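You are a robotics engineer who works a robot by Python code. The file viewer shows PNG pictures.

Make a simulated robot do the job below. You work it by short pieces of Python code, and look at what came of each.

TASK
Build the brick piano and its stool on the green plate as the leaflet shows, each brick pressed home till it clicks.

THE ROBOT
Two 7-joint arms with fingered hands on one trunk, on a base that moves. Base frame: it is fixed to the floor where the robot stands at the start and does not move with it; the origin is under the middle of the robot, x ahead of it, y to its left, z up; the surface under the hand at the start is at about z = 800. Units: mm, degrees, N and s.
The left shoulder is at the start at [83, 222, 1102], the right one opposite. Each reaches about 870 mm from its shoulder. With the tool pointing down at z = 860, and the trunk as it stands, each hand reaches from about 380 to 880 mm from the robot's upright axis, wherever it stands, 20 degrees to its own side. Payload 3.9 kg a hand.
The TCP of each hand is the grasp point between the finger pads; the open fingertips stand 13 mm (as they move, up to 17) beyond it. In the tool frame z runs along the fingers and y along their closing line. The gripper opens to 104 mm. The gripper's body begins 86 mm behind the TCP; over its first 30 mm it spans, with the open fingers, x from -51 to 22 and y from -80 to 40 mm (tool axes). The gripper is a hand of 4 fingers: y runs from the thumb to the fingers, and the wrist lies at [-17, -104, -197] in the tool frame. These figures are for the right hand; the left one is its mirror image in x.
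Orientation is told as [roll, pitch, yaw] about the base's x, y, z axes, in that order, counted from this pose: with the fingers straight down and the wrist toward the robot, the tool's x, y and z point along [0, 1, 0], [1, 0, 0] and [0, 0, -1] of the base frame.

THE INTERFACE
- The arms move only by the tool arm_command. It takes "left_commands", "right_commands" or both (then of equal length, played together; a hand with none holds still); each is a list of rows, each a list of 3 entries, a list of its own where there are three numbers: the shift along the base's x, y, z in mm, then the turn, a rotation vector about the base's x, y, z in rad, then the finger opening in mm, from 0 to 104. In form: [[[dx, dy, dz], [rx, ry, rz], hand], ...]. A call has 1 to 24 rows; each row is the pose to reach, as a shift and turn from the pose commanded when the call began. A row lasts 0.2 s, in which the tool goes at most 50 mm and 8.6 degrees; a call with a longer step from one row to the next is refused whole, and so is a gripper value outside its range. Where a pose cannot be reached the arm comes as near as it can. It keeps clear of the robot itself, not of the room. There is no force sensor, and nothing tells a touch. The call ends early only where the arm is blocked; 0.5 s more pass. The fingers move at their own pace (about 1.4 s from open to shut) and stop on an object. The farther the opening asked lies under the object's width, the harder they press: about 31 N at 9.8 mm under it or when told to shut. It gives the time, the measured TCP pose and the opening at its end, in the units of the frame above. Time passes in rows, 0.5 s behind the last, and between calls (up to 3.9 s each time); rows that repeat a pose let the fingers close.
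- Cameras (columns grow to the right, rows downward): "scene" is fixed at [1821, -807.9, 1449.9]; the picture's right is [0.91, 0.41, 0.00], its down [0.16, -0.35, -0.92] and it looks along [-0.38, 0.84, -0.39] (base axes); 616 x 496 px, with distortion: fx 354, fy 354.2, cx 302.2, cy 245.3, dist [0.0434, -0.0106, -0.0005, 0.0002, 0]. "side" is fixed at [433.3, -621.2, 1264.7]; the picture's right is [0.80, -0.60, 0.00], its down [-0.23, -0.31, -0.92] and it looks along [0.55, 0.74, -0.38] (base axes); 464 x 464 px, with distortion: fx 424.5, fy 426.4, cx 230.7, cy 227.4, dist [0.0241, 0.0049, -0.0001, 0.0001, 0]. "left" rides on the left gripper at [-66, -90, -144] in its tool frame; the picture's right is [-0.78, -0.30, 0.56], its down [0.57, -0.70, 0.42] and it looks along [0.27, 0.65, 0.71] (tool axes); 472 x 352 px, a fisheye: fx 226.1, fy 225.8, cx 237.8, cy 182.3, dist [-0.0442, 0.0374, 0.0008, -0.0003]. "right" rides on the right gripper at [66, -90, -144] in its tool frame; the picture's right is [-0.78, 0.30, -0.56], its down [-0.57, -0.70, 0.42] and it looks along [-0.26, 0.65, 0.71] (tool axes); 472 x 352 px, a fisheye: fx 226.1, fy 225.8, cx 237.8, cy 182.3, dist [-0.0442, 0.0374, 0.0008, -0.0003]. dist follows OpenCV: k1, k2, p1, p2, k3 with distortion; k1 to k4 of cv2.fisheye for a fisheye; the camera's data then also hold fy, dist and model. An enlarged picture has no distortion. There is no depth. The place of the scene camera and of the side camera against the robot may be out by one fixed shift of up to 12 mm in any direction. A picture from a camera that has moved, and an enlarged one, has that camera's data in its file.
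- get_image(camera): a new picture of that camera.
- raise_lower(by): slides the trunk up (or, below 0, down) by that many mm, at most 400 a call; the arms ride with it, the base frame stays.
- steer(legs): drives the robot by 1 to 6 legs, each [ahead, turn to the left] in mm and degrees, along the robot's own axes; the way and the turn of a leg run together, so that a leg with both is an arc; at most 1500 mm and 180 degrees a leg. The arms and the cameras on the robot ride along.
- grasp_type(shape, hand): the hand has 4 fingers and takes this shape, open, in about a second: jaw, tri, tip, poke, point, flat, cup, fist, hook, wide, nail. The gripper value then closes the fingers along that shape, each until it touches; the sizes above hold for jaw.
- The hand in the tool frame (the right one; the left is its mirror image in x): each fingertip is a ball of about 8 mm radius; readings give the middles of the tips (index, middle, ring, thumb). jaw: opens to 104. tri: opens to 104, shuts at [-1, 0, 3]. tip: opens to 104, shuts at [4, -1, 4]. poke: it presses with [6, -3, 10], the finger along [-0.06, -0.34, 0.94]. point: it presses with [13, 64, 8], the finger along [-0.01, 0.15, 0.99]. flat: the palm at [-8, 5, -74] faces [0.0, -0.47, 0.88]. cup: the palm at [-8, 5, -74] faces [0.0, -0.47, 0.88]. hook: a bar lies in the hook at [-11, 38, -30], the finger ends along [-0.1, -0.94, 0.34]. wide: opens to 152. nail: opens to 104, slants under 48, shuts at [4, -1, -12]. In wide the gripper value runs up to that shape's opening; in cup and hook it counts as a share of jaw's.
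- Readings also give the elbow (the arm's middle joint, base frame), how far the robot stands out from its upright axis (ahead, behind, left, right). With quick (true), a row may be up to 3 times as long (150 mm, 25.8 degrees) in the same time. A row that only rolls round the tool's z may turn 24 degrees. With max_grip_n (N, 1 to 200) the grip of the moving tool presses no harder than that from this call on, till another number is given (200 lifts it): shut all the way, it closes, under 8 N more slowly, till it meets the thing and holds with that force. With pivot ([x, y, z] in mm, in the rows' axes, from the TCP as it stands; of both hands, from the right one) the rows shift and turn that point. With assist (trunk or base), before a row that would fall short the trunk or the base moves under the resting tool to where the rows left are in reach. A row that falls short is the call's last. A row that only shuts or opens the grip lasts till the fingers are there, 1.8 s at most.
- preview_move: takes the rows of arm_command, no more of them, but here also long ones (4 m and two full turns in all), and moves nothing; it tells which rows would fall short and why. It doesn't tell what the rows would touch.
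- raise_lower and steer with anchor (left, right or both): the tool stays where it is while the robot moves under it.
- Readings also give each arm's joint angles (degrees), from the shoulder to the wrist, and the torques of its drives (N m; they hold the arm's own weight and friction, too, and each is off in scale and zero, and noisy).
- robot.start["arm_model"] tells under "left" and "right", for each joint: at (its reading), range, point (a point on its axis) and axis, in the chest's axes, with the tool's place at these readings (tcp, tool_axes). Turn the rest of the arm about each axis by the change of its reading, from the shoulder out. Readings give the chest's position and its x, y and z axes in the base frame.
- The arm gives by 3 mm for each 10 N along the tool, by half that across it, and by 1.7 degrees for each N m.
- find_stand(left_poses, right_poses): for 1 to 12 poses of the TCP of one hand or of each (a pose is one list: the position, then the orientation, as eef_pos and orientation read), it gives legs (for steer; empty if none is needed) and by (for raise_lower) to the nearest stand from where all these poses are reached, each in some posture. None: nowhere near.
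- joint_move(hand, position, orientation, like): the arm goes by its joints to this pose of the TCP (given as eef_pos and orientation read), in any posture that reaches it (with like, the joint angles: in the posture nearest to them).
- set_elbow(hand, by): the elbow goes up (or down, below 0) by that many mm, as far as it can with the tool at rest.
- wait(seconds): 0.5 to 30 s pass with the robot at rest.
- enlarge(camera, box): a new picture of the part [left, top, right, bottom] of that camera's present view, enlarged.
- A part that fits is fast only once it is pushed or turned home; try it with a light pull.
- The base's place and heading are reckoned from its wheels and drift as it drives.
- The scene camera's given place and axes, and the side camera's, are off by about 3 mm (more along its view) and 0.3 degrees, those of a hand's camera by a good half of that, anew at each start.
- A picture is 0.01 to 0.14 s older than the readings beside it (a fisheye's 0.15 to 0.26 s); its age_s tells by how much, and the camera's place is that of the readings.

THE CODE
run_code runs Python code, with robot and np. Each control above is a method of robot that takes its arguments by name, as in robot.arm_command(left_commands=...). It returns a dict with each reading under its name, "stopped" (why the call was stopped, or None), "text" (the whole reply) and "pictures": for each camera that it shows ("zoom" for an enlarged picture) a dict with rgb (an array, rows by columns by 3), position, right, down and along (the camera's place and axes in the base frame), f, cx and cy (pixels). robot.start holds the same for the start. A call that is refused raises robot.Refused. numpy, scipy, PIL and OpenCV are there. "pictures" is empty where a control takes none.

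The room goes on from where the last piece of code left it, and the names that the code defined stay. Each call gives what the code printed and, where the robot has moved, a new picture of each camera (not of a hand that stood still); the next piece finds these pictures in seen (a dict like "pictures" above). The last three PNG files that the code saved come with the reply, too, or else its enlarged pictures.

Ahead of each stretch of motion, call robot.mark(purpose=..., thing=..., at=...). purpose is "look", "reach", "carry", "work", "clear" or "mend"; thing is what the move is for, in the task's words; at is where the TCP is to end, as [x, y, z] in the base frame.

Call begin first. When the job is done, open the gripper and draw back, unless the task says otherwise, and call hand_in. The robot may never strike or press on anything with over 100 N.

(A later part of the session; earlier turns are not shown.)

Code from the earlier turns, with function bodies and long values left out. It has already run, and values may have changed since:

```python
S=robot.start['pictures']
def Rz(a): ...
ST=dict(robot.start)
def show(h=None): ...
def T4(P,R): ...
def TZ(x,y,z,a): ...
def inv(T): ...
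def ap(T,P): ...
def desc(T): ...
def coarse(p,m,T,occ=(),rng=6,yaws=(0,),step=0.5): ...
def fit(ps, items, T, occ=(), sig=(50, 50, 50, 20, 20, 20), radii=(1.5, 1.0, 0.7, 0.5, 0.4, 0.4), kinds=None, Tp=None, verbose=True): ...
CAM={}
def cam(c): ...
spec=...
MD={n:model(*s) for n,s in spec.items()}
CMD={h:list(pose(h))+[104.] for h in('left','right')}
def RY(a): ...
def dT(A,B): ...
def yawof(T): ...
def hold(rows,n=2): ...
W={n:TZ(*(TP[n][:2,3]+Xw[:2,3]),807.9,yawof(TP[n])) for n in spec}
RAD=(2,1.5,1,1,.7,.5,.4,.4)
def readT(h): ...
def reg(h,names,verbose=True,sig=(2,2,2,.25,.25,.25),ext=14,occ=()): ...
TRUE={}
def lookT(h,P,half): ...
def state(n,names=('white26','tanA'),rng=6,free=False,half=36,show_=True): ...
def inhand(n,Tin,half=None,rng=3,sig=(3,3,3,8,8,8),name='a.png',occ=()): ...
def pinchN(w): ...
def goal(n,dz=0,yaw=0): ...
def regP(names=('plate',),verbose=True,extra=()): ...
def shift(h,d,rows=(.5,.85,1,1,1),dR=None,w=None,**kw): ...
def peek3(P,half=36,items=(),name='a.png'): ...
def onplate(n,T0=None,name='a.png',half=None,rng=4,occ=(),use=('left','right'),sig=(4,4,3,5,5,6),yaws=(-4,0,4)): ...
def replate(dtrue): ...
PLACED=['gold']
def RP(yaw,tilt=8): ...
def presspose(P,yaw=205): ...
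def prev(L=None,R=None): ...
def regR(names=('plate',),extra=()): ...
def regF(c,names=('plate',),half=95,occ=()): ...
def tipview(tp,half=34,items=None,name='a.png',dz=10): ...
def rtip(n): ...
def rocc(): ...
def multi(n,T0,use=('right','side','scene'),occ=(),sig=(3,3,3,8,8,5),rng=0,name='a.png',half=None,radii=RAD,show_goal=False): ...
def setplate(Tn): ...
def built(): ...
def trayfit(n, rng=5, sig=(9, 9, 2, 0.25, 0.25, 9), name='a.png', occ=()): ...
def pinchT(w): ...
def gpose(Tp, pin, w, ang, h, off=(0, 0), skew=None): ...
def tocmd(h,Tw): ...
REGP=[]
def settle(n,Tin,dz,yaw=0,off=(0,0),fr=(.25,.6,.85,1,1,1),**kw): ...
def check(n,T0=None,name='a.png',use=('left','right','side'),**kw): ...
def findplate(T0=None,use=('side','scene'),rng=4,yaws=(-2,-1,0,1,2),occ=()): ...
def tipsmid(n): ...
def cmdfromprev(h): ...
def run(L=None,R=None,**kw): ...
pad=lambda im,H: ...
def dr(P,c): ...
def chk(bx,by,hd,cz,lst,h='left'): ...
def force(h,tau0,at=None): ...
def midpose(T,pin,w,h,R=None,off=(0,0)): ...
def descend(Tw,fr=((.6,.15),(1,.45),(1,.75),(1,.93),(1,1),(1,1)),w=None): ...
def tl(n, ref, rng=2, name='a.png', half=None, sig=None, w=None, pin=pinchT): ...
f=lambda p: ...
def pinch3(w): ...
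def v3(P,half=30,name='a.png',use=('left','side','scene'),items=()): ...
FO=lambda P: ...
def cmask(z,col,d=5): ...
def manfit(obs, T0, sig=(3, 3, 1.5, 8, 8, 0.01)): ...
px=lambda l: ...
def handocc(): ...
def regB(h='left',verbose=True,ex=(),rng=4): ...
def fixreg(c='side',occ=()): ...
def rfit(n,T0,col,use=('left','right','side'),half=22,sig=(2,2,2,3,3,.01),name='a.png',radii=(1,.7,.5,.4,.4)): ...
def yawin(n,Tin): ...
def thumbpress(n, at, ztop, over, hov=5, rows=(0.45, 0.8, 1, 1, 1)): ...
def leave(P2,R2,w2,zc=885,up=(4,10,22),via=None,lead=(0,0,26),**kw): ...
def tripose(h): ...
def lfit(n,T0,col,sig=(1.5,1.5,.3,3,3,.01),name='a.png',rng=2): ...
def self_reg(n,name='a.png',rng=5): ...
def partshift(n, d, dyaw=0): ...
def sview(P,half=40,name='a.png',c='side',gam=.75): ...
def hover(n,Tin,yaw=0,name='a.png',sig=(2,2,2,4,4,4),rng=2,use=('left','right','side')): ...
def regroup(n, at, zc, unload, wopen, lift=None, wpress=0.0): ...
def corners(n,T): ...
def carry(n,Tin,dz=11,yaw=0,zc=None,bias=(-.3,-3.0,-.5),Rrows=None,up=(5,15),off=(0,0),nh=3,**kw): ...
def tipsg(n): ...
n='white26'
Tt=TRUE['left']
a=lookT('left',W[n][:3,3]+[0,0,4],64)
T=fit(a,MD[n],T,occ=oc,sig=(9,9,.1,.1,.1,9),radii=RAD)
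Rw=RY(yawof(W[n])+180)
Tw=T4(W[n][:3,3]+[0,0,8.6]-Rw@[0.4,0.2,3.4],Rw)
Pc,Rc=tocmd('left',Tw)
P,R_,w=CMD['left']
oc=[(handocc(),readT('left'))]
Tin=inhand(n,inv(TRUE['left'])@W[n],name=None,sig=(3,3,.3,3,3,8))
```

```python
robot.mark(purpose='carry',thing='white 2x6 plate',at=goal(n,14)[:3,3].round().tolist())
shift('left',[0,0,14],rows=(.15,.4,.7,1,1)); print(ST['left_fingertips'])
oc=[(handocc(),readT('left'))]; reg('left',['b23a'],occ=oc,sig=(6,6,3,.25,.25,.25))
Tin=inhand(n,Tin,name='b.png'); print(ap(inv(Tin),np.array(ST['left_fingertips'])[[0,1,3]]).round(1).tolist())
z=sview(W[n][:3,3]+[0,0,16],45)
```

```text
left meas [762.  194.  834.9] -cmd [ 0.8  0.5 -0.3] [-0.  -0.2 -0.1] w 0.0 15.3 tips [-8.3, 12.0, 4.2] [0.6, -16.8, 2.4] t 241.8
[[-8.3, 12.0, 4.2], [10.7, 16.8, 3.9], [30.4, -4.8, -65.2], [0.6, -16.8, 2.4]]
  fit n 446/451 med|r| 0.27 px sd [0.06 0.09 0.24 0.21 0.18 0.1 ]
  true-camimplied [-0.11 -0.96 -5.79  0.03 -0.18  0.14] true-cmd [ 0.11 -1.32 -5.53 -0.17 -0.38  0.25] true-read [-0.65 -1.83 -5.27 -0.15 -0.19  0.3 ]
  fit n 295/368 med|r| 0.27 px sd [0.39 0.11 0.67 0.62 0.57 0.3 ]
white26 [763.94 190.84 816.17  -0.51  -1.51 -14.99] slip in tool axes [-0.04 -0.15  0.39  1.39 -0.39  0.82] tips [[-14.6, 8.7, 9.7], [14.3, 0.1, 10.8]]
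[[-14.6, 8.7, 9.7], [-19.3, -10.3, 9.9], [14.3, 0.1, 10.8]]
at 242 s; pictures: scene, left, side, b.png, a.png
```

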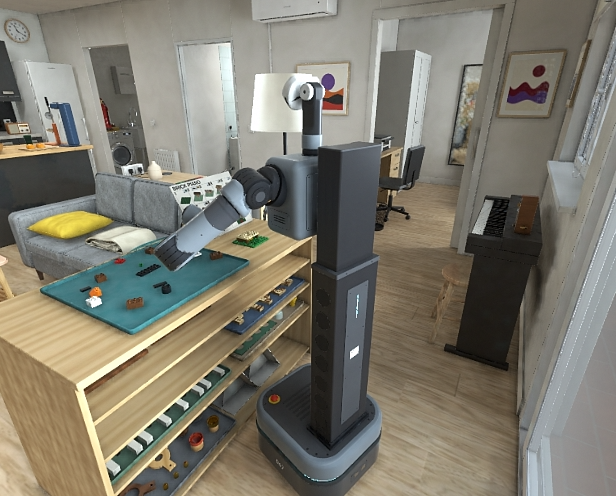

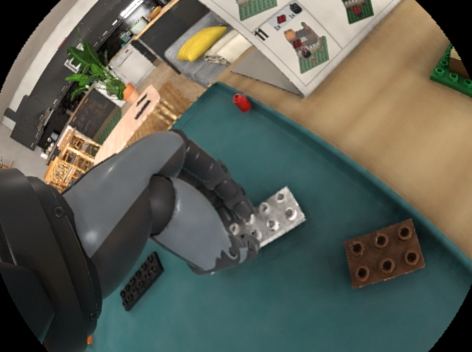

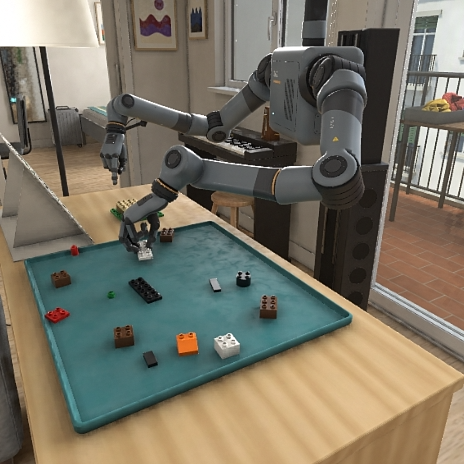

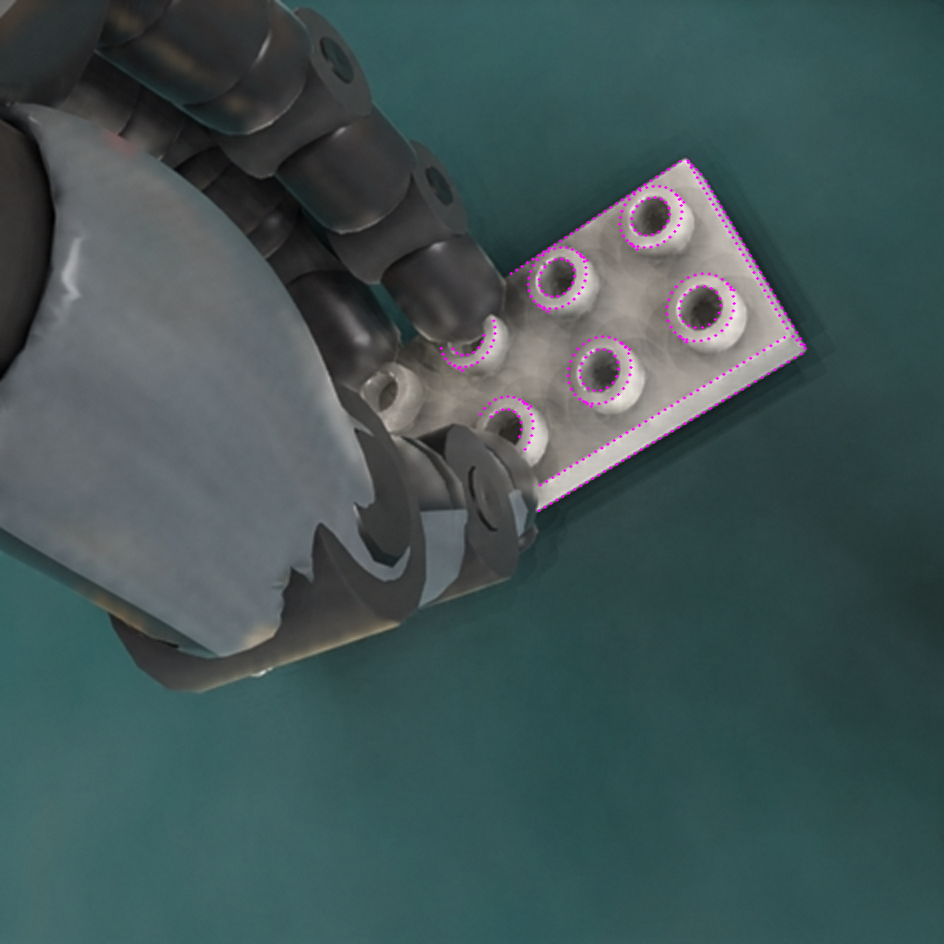

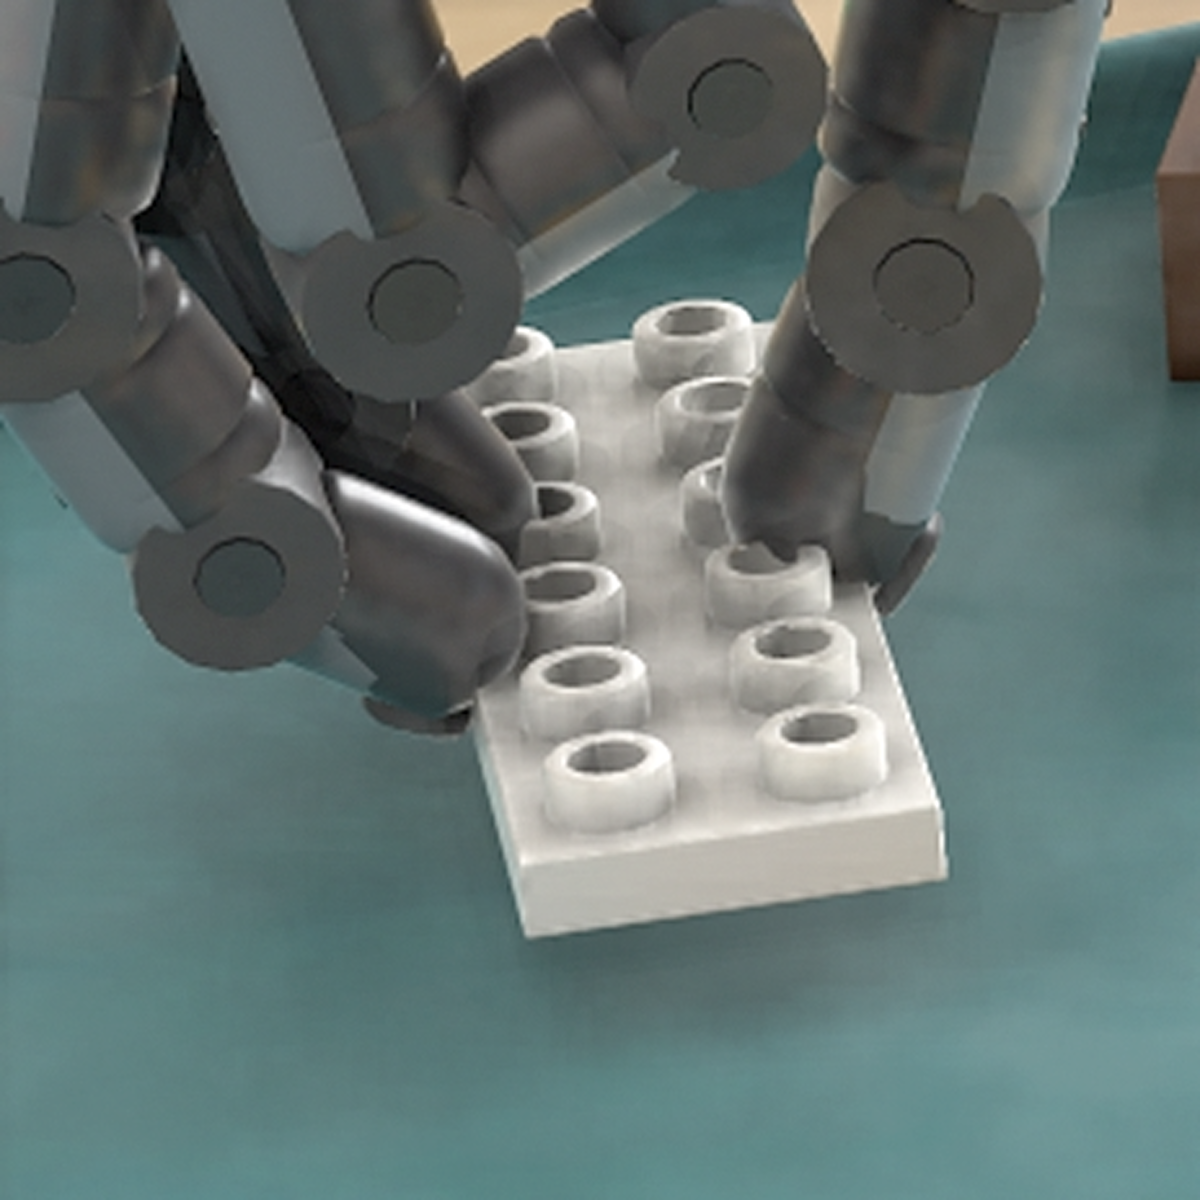

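```python
def rest(nmax=8):
    t0=None
    for i in range(nmax):
        r=robot.get_image(camera='left'); t=r.get('time'); CAM['left']=r['pictures']['left']
        if t is None: 
            if i>=3: break
            continue
        t0=t if t0 is None else t0
        if t-t0>=.55: break
    return i,t0,t
print(rest())
oc=[(handocc(),readT('left'))]; reg('left',['b23a'],occ=oc,sig=(6,6,3,.25,.25,.25)); Tin=inhand(n,Tin,name=None)
carry(n,Tin,dz=10,up=(8,),bias=(0,-3.3,-.4),nh=1); show('left'); print(ST['left_fingertips']); print(rest())
Tin=hover(n,Tin)
```

```text
(3, None, None)
  fit n 447/451 med|r| 0.26 px sd [0.06 0.08 0.24 0.21 0.18 0.1 ]
  true-camimplied [-0.11 -0.95 -5.79  0.03 -0.18  0.14] true-cmd [ 0.11 -1.32 -5.53 -0.17 -0.38  0.24] true-read [-0.65 -1.83 -5.27 -0.15 -0.19  0.3 ]
  fit n 295/368 med|r| 0.26 px sd [0.39 0.11 0.67 0.62 0.57 0.3 ]
white26 [763.94 190.84 816.16  -0.49  -1.52 -15.  ] slip in tool axes [-0.    0.    0.01  0.01 -0.02  0.01] tips [[-14.6, 8.7, 9.7], [14.3, 0.1, 10.8]]
11
every row is in reach
left meas [860.8 494.8 855.6] -cmd [ 0.7 -0.1 -0.7] [ 0.   0.2 -0.1] w 0.0 15.3 tips [-8.3, 12.0, 4.2] [0.6, -16.8, 2.4] t 244.3
left [860.8, 494.8, 855.6] [-0.5, -1.9, 179.5] w 15.3 q [45.5, 6.1, -62.7, 83.5, 3.9, -95.0, 89.1] elb [1022.4, 134.3, 1005.4]
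t 244.3 base [1363.2, 226.1, 160.8] chest [1363.4, 225.2, 1198.3] out [670.0, 235.0, 289.0, 439.0]
[[-8.3, 12.0, 4.2], [10.7, 16.8, 3.9], [30.4, -4.8, -65.2], [0.6, -16.8, 2.4]]
(3, None, None)
  fit n 3825/4165 med|r| 0.32 px sd [0.03 0.02 0.07 0.07 0.08 0.03]
  true-camimplied [ 0.59 -2.89 -0.6   0.11  0.03  0.21] true-cmd [ 1.59 -3.31 -0.15  0.01  0.19 -0.08] true-read [ 0.91 -3.21  0.55 -0.01 -0.02  0.04]
  fit n 301/368 med|r| 0.30 px sd [0.37 0.13 0.6  0.59 0.58 0.3 ]
white26 [863.75 490.96 841.99  -0.49   0.5   -1.49] slip in tool axes [0.11 0.27 0.59 0.08 0.55 0.53] tips [[-14.4, 8.6, 10.4], [14.6, 0.2, 11.3]]
left only [ 1.16 -0.1   9.63 -0.5   0.52 -0.85]
  fit n 1103/1320 med|r| 0.51 px sd [0.05 0.06 0.04 0.08 0.23 0.08]
white26 in goal frame [ 1.28 -0.12  9.59 -0.22  1.45 -0.67]
at 244 s; pictures: scene, left, side, a.png
```

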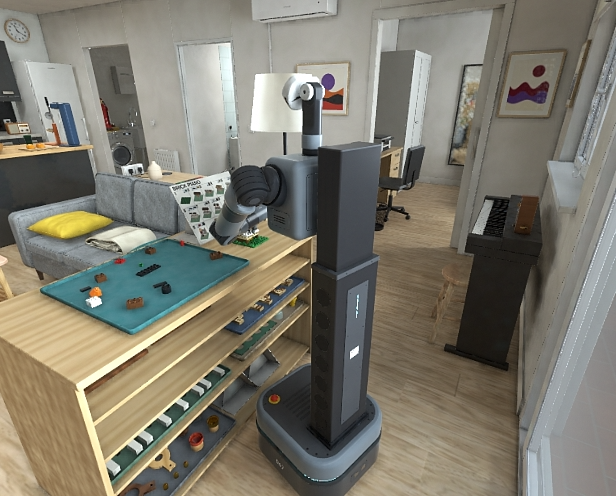

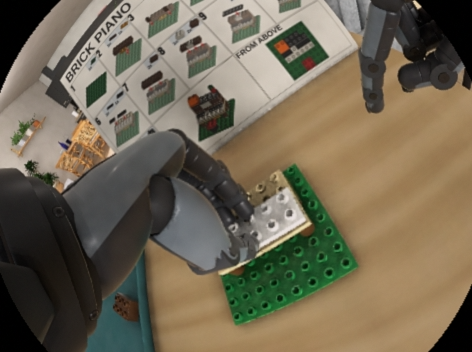

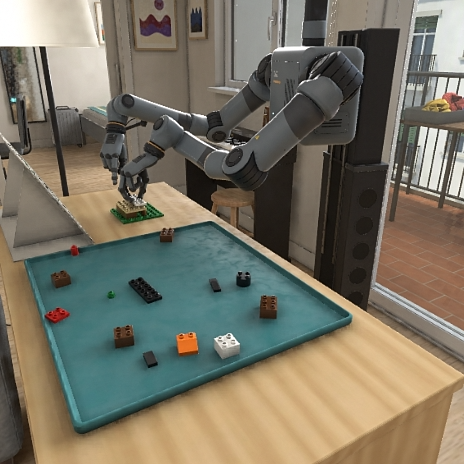

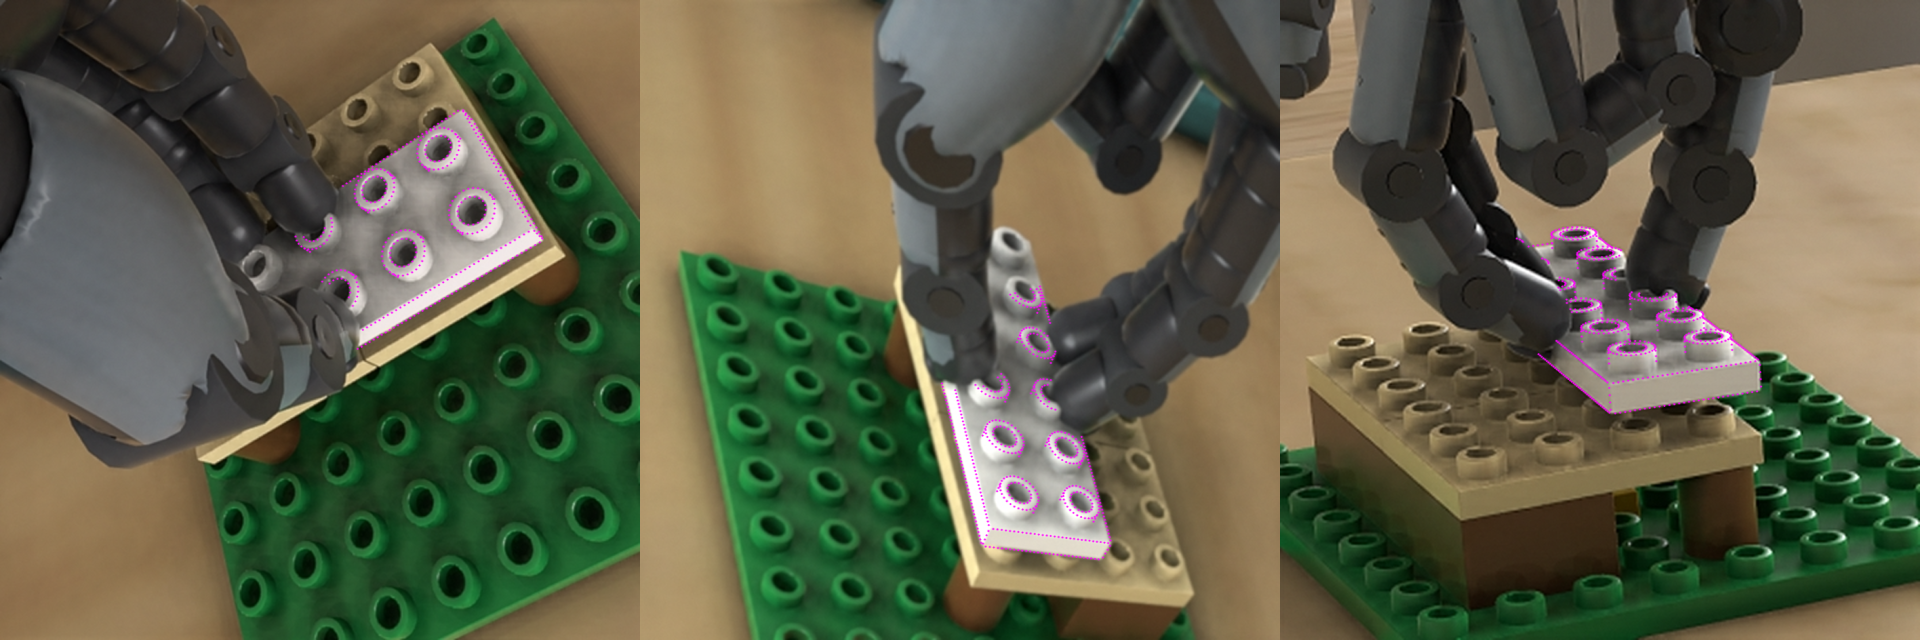

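```python
settle(n,Tin,5.0,off=(.3,0),fr=(.4,.8,1,1,1,1))
Tin=hover(n,Tin,sig=(1,1,1,2,2,1),rng=1)
```

```text
step [-1.35  0.06 -4.64]
left meas [858.2 496.9 850.4] -cmd [-0.6  1.9 -1.3] [0.1 0.1 0.1] w 0.0 15.3 tips [-8.3, 12.0, 4.2] [0.6, -16.8, 2.4] t 245.6
  fit n 3785/4044 med|r| 0.32 px sd [0.03 0.02 0.07 0.07 0.08 0.03]
  true-camimplied [-0.21 -1.7  -1.25  0.24 -0.02  0.09] true-cmd [ 0.72 -2.23 -0.89  0.22  0.04  0.19] true-read [ 1.29 -4.18  0.37  0.09 -0.02  0.08]
  fit n 300/368 med|r| 0.37 px sd [0.31 0.13 0.52 0.55 0.54 0.27]
white26 [861.91 492.31 836.63   0.23  -0.96  -0.69] slip in tool axes [-0.1   0.15  0.    0.79  0.01  0.3 ] tips [[-14.4, 8.5, 10.3], [14.6, 0.2, 11.4]]
left only [-0.7   1.23  4.27  0.22 -0.94 -0.05]
  fit n 1103/1331 med|r| 0.45 px sd [0.05 0.06 0.04 0.08 0.22 0.07]
white26 in goal frame [-0.31  1.33  4.78 -0.01 -0.41  0.33]
at 246 s; pictures: scene, left, side, a.png
```

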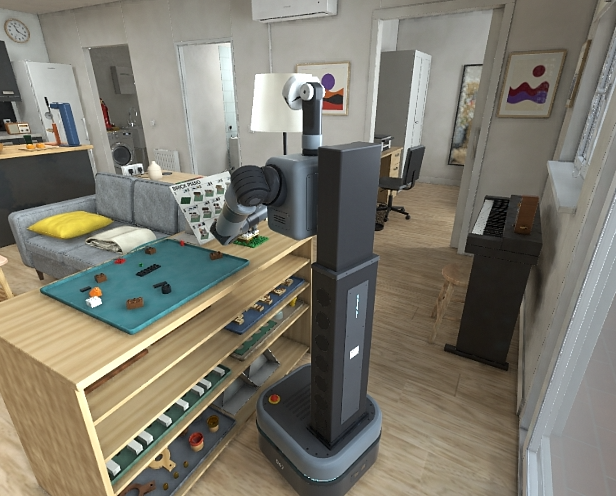

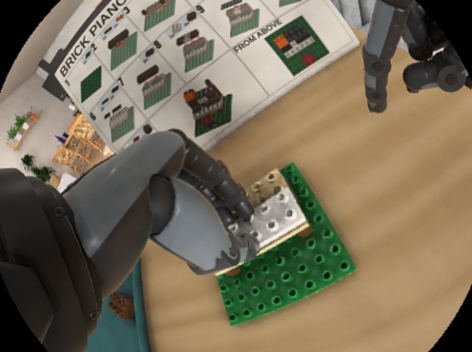

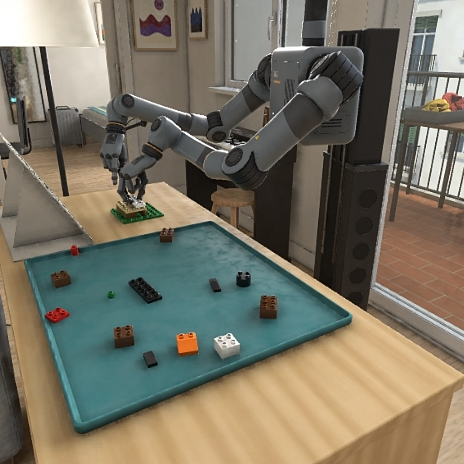

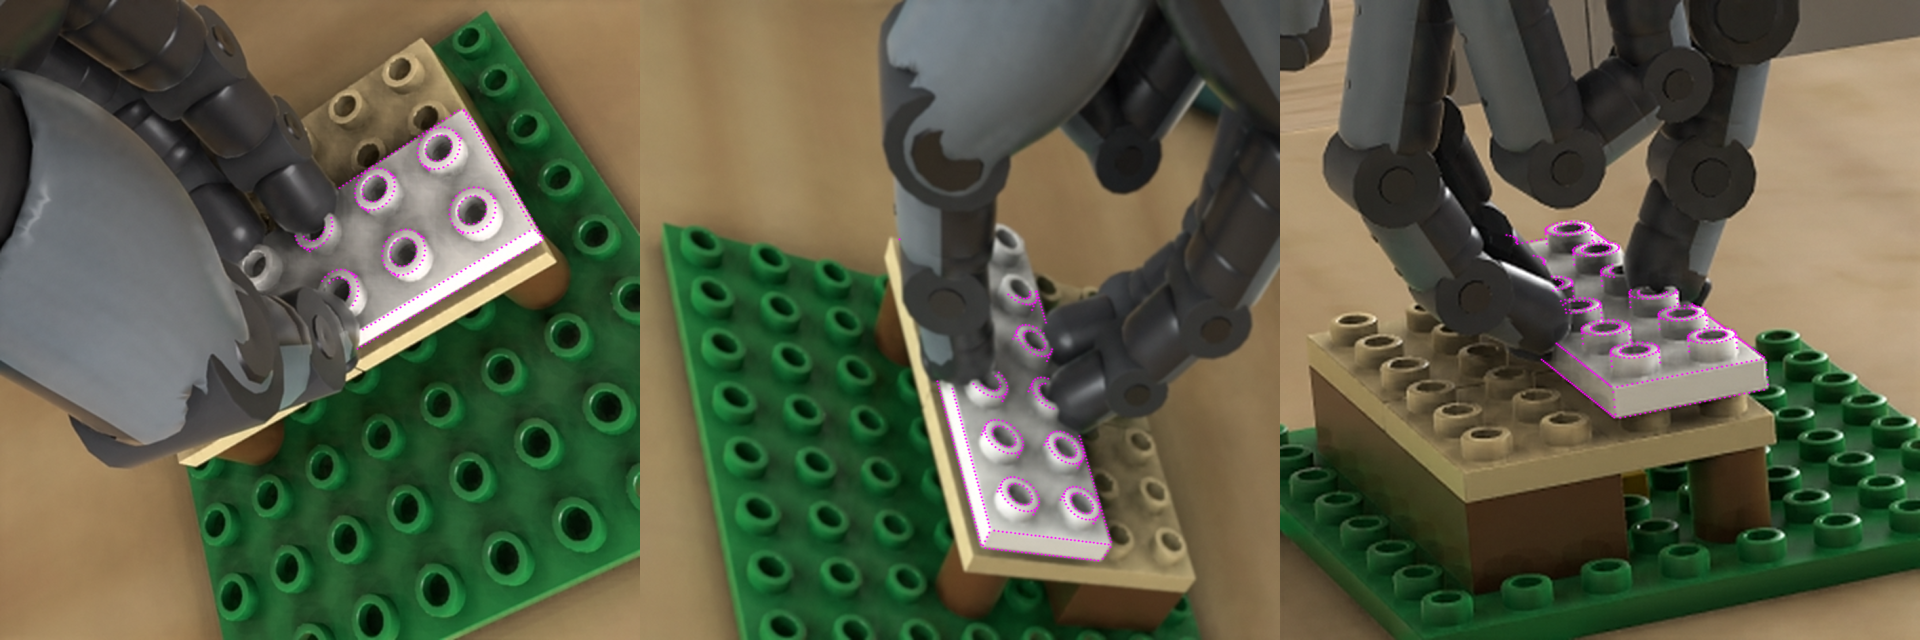

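```python
robot.mark(purpose='work',thing='white 2x6 plate',at=goal(n,14)[:3,3].round().tolist())
tau0=np.array(ST['left_joint torques']); P,R_,w=CMD['left']; d=np.array([.35,-1.3,0]); Rn=Rz(-.2)@R_
run([(P+d+[0,0,-z],Rn,w) for z in(0,.3,1.4,2.8,3.8,3.8,3.8)]); print(force('left',tau0),ST['left_fingertips'])
Tin=hover(n,Tin,sig=(1,1,2,3,3,1),rng=1)
```

```text
left meas [859.6 494.1 849.8] -cmd [0.5 0.4 1.9] [0.2 0.2 0.2] w 0.0 15.4 tips [-8.3, 12.0, 4.2] [0.6, -16.8, 2.4] t 247.1
[0.1 1.3 3.9] [[-8.3, 12.0, 4.2], [10.7, 16.8, 3.9], [30.4, -4.8, -65.2], [0.6, -16.8, 2.4]]
  fit n 3777/4140 med|r| 0.30 px sd [0.03 0.02 0.07 0.07 0.08 0.03]
  true-camimplied [ 0.18 -1.36 -1.02  0.29 -0.01  0.36] true-cmd [ 0.89 -2.26  1.72  0.37  0.17  0.6 ] true-read [ 0.41 -2.7  -0.22  0.14  0.01  0.39]
  fit n 309/367 med|r| 0.33 px sd [0.33 0.13 0.57 0.56 0.56 0.28]
white26 [862.43 490.9  835.53  -0.38  -0.55  -0.47] slip in tool axes [0.23 0.37 0.41 0.24 0.53 0.37] tips [[-14.5, 8.5, 10.3], [14.5, 0.2, 11.4]]
left only [-0.17 -0.18  3.17 -0.39 -0.53  0.17]
  fit n 1123/1326 med|r| 0.43 px sd [0.05 0.06 0.04 0.08 0.22 0.07]
white26 in goal frame [ 0.04 -0.02  3.48  0.13 -0.2   0.06]
at 247 s; pictures: scene, side, a.png
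```

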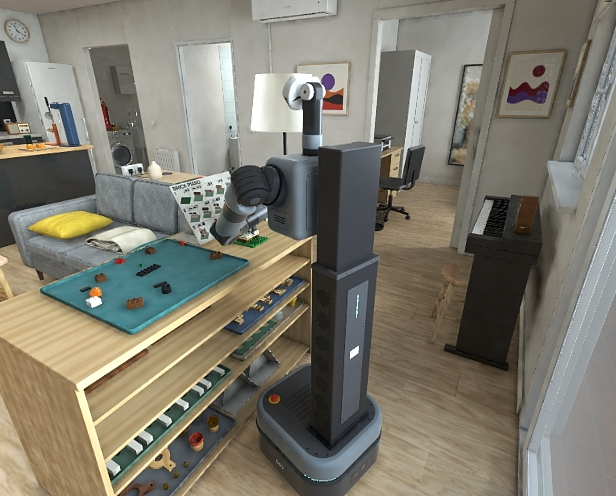

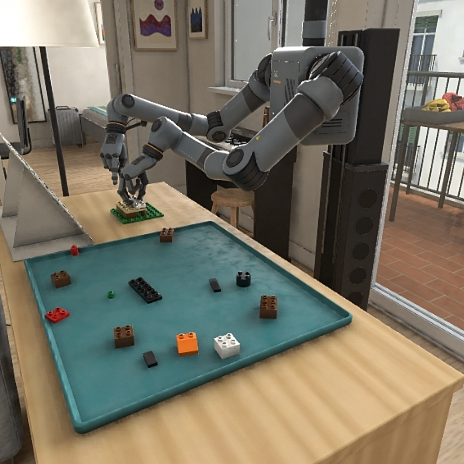

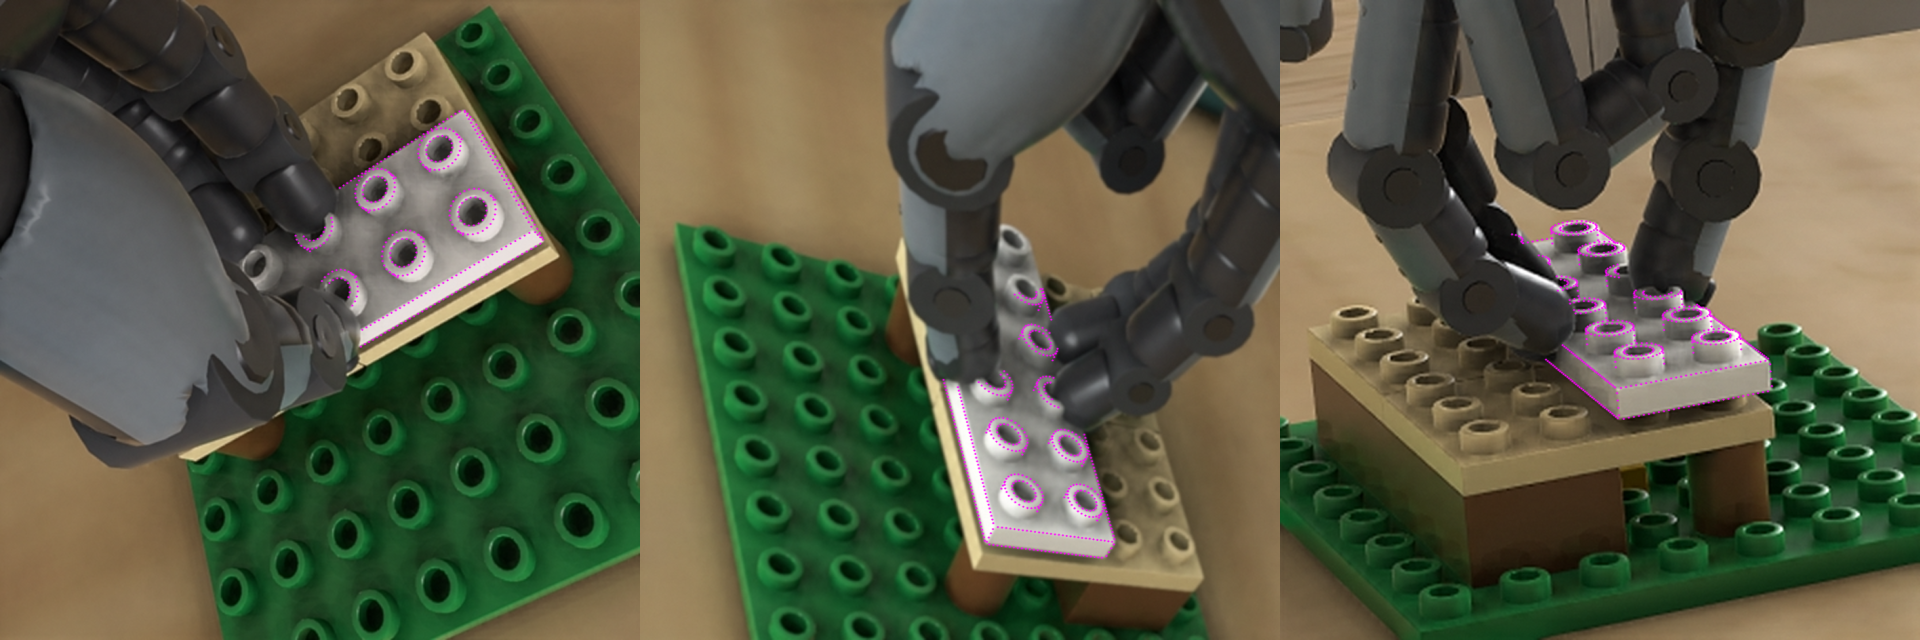

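```python
L=hold(regroup(n,(-3.3,.5),3.5+10.4+9.3+3+3,2.4,36.),2); run(L,max_grip_n=10); print(ST['left_fingertips'])
T=check(n,goal(n,3.5),sig=(1,1,2,3,3,1)); t=tipsg(n)
```

```text
d [-0.7  0.2 14.4]
left meas [857.  494.1 862.4] -cmd [-1.4  0.2  0.2] [0.1 0.1 0.2] w 0.0 0.2 tips [-6.6, 5.0, 4.4] [0.3, -5.1, 2.1] t 251.9
[[-6.6, 5.0, 4.4], [11.5, 1.5, 3.6], [29.9, -6.1, -62.5], [0.3, -5.1, 2.1]]
  fit n 4148/4444 med|r| 0.31 px sd [0.03 0.02 0.07 0.07 0.08 0.03]
  true-camimplied [ 1.08 -0.75 -0.81  0.24 -0.    0.38] true-cmd [ 1.49 -1.46 -0.5   0.25  0.02  0.7 ] true-read [ 2.89 -1.69 -0.67  0.12 -0.04  0.49]
  fit n 1526/1839 med|r| 0.41 px sd [0.05 0.05 0.03 0.07 0.2  0.06]
white26 in goal frame [-0.36 -0.23  3.04  0.16 -0.58 -0.18]
  tips in goal frame [[-7.9, 7.8, 25.1], [2.4, 1.2, 27.2]]
tips [[-7.9, 7.8, 25.1], [-3.9, -10.2, 25.6], [2.4, 1.2, 27.2]] mean [-3.2 -0.4 26. ]
at 252 s; pictures: scene, left, side, a.png
```

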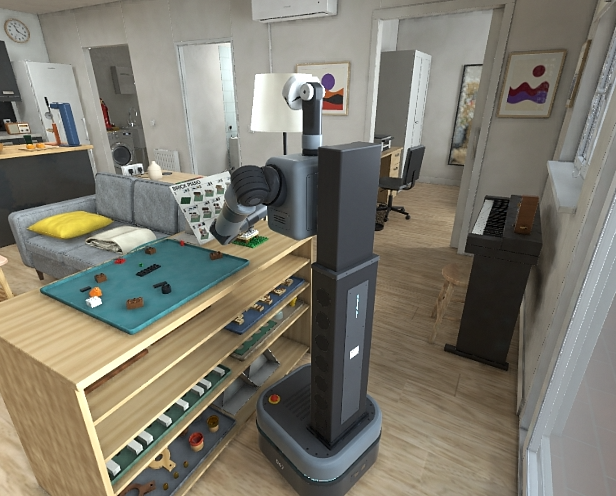

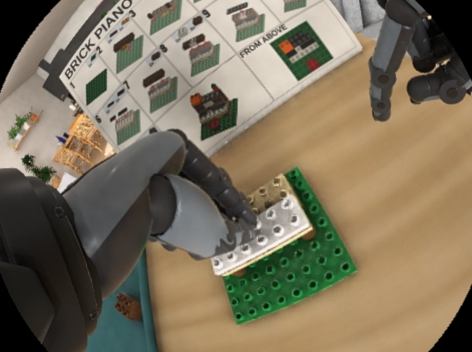

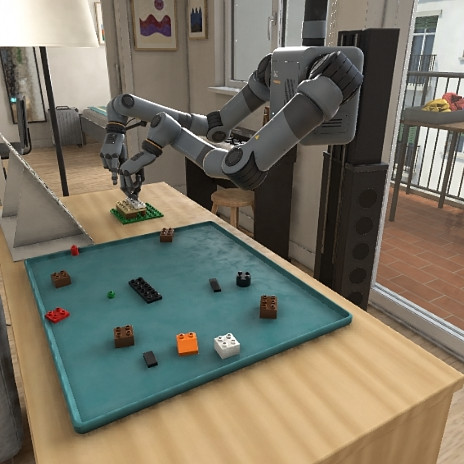

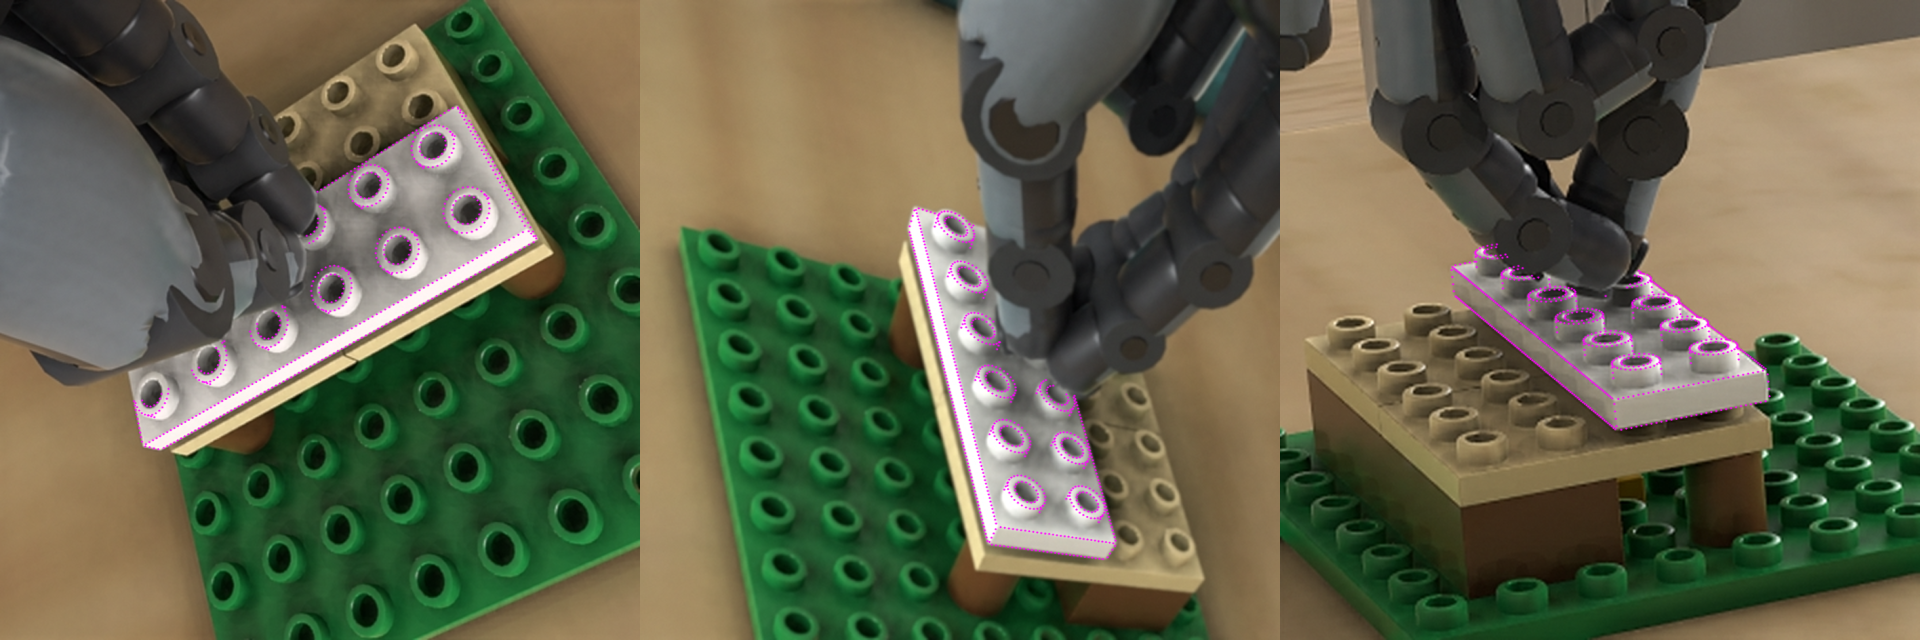

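```python
P,R_,w=CMD['left']; tau0=np.array(ST['left_joint torques']); d=np.array([2.2,-.3,0])
run([(P+d+[0,0,-z],R_,0.) for z in(1,4,8,13,18,23,27,30,31,31,31)]); print(force('left',tau0),ST['left_fingertips'])
def seat(n,dz=.3,show_goal=True,**kw):
    for c in('side','scene'): S[c]=cam(c)
    zs=findplate(rng=2,yaws=(-1,0,1),occ=[(MD[n],goal(n)),(handocc(),readT('left'))])
    T=check(n,goal(n,dz),sig=(1,1,3,3,3,1 if spec[n][:2]!=(1,1) else .01),show_goal=show_goal,**kw); t=tipsg(n); print(corners(n,T)); return T
T=seat(n,.5)
```

```text
left meas [861.8 494.  853.3] -cmd [ 1.2  0.4 22.1] [1.3 1.1 0.2] w 0.0 0.2 tips [-6.6, 5.0, 4.4] [1.2, -4.2, 2.1] t 254.2
[ 2.  -9.3 43.6] [[-6.6, 5.0, 4.4], [11.5, 1.5, 3.6], [30.6, -4.5, -63.5], [1.2, -4.2, 2.1]]
  fit n 5272/5725 med|r| 0.55 px sd [0.03 0.04 0.01 0.01 0.01 0.04]
plate [861.4  489.24 800.37   0.02  -0.02  -0.98] moved [-1.21 -1.85  0.01 -0.   -0.   -0.33]
  fit n 4190/4515 med|r| 0.29 px sd [0.03 0.02 0.06 0.06 0.07 0.03]
  true-camimplied [-0.69 -3.2  -0.14  0.2   0.15  0.07] true-cmd [ 1.23 -2.9  22.89  1.4   1.2   0.39] true-read [ 0.03 -3.33  0.82  0.08  0.13  0.2 ]
  fit n 1287/1604 med|r| 0.45 px sd [0.05 0.06 0.04 0.08 0.21 0.06]
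white26 in goal frame [-0.   -0.01  0.09 -0.03 -0.19 -0.04]
  tips in goal frame [[-4.9, 8.1, 17.7], [4.6, 0.4, 19.5]]
tips [[-4.9, 8.1, 17.7], [-0.9, -9.9, 17.8], [4.6, 0.4, 19.5]] mean [-0.4 -0.5 18.3]
{'front-right': 0.11, 'front-left': 0.17, 'back-right': 0.01, 'back-left': 0.06}
at 254 s; pictures: scene, right, left, side, a.png
```

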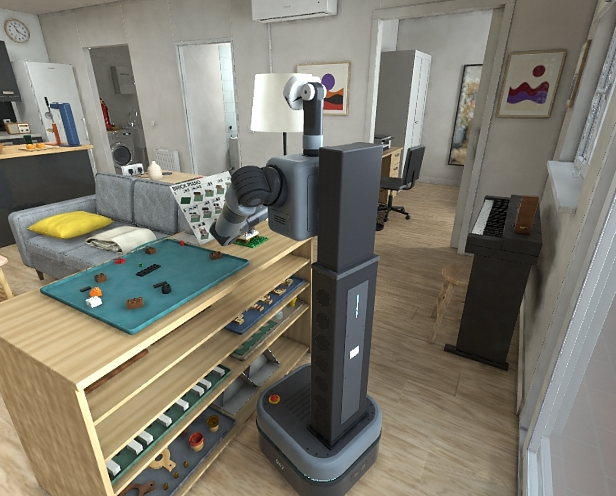

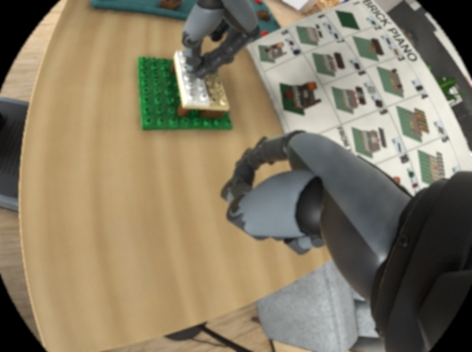

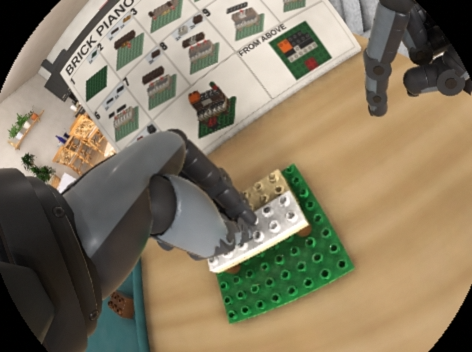

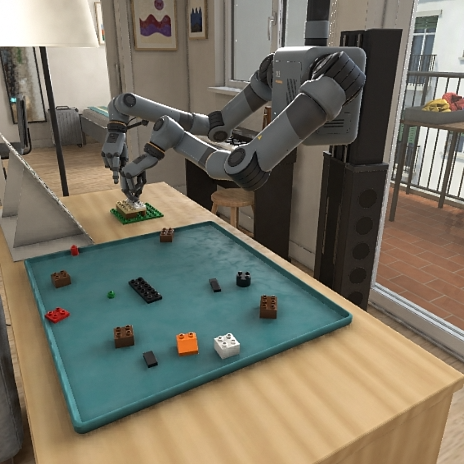

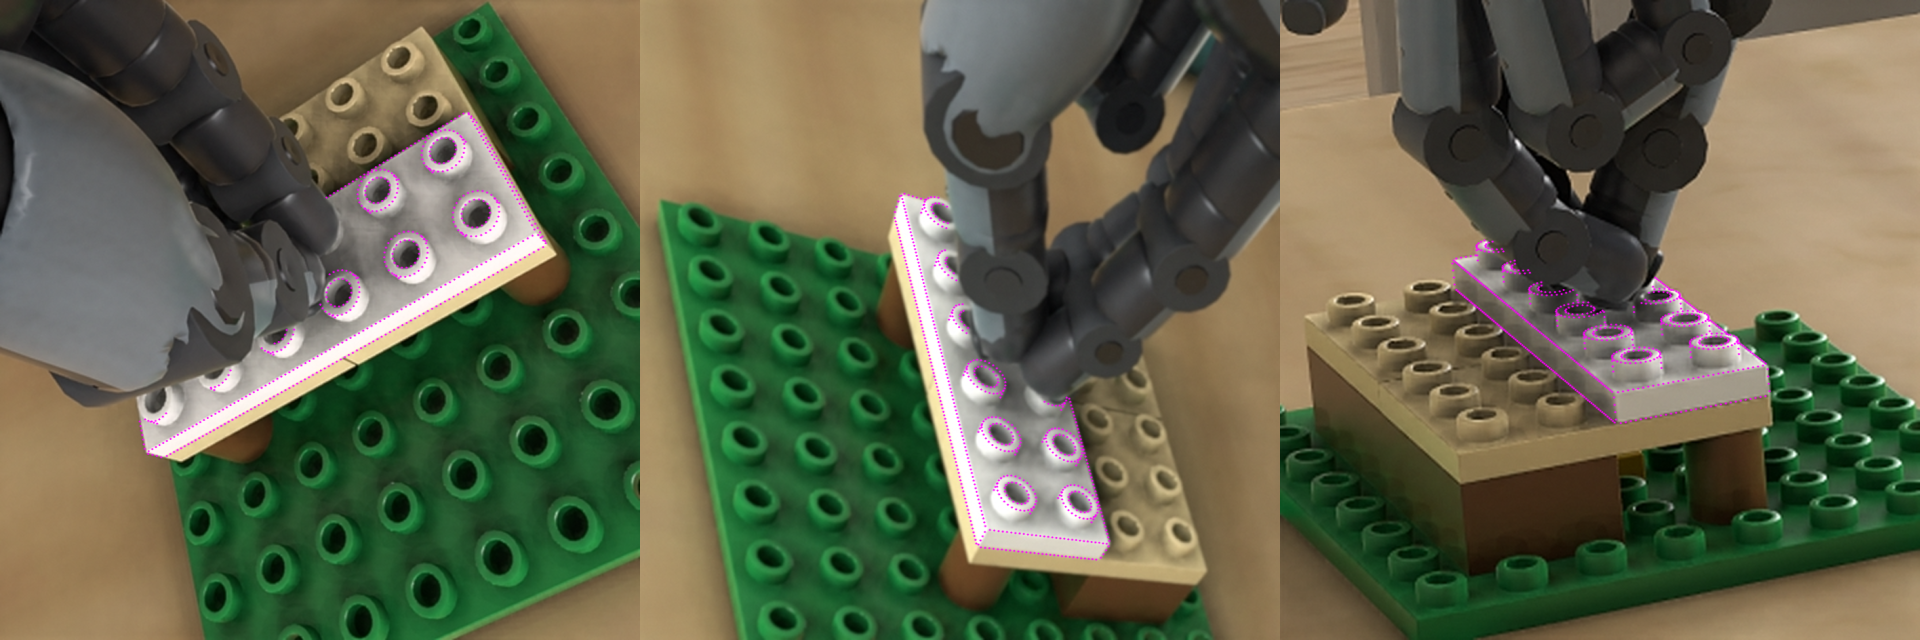

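```python
PLACED.append(n); W[n]=goal(n); REGP[:]=['tanA','tanB','white26']; n='tile13'; print(desc(W[n]))
R2=RY(yawof(W[n])+180); P2=ap(W[n],[0,0,0])+[0,0,11+16]-R2@[0.8,-2.8,2.8]-[0.3,-0.8,-.5]
robot.mark(purpose='reach',thing='long black tile',at=(P2-[0,0,16]).round().tolist())
L=hold(leave(P2,R2,18.,zc=885,up=(8,17,26,36)),3); print(len(L)); assert prev(L); run(L,max_grip_n=10); show('left'); print(ST['left_fingertips'])
def tl2(n,ref,rng=3,name='a.png'):
    T=tl(n,ref,rng=rng,name=name); W[n]=TZ(T[0,3],T[1,3],807.9,yawof(T)); print(ap(inv(W[n])@TRUE['left'],np.array(ST['left_fingertips'])[[0,1,3]]).round(1).tolist(),'part in tool',(inv(TRUE['left'])@W[n])[:3,3].round(1)); return T
T=tl2(n,['blackround'])
```

```text
[833.81 -30.75 807.9    0.     0.   -17.91]
21
every row is in reach
left meas [831.1 -28.5 837. ] -cmd [ 0.  -0.2 -1.2] [0.2 0.  0. ] w 18.0 16.8 tips [-8.4, 16.7, 3.4] [0.5, -18.1, 2.3] t 258.6
left [831.1, -28.5, 837.0] [-0.2, -0.1, 162.1] w 16.8 q [-42.8, 90.8, -0.7, 125.1, 25.5, -27.4, 64.3] elb [1173.1, -250.3, 1210.6]
t 258.6 base [1363.2, 226.1, 160.8] chest [1362.7, 224.5, 1201.0] out [670.0, 235.0, 576.0, 439.0]
[[-8.4, 16.7, 3.4], [11.6, 17.7, 4.1], [30.3, -6.7, -53.8], [0.5, -18.1, 2.3]]
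  fit n 303/306 med|r| 0.46 px sd [0.09 0.12 0.28 0.18 0.17 0.16]
  true-camimplied [-0.86 -0.25 -2.27  0.08 -0.09  0.03] true-cmd [ 0.29 -1.07 -0.67  0.17 -0.06  0.1 ] true-read [ 0.28 -0.89  0.53 -0.05 -0.1   0.1 ]
  fit n 89/90 med|r| 0.51 px sd [0.13 0.09 0.1  0.1  0.1  0.51]
tile13 [833.9  -30.7  807.89   0.    -0.01 -17.72] moved [ 0.09  0.05 -0.01 -0.   -0.01  0.18] 
 tips in part frame [[-19.5, 8.9, 26.3], [15.3, -0.0, 27.3]] mid [-2.1  4.4 26.8]
[[-19.5, 8.9, 26.3], [-20.5, -11.1, 25.5], [15.3, -0.0, 27.3]] part in tool [ 0.6 -2.8 29.6]
at 259 s; pictures: scene, right, left, side, a.png
```

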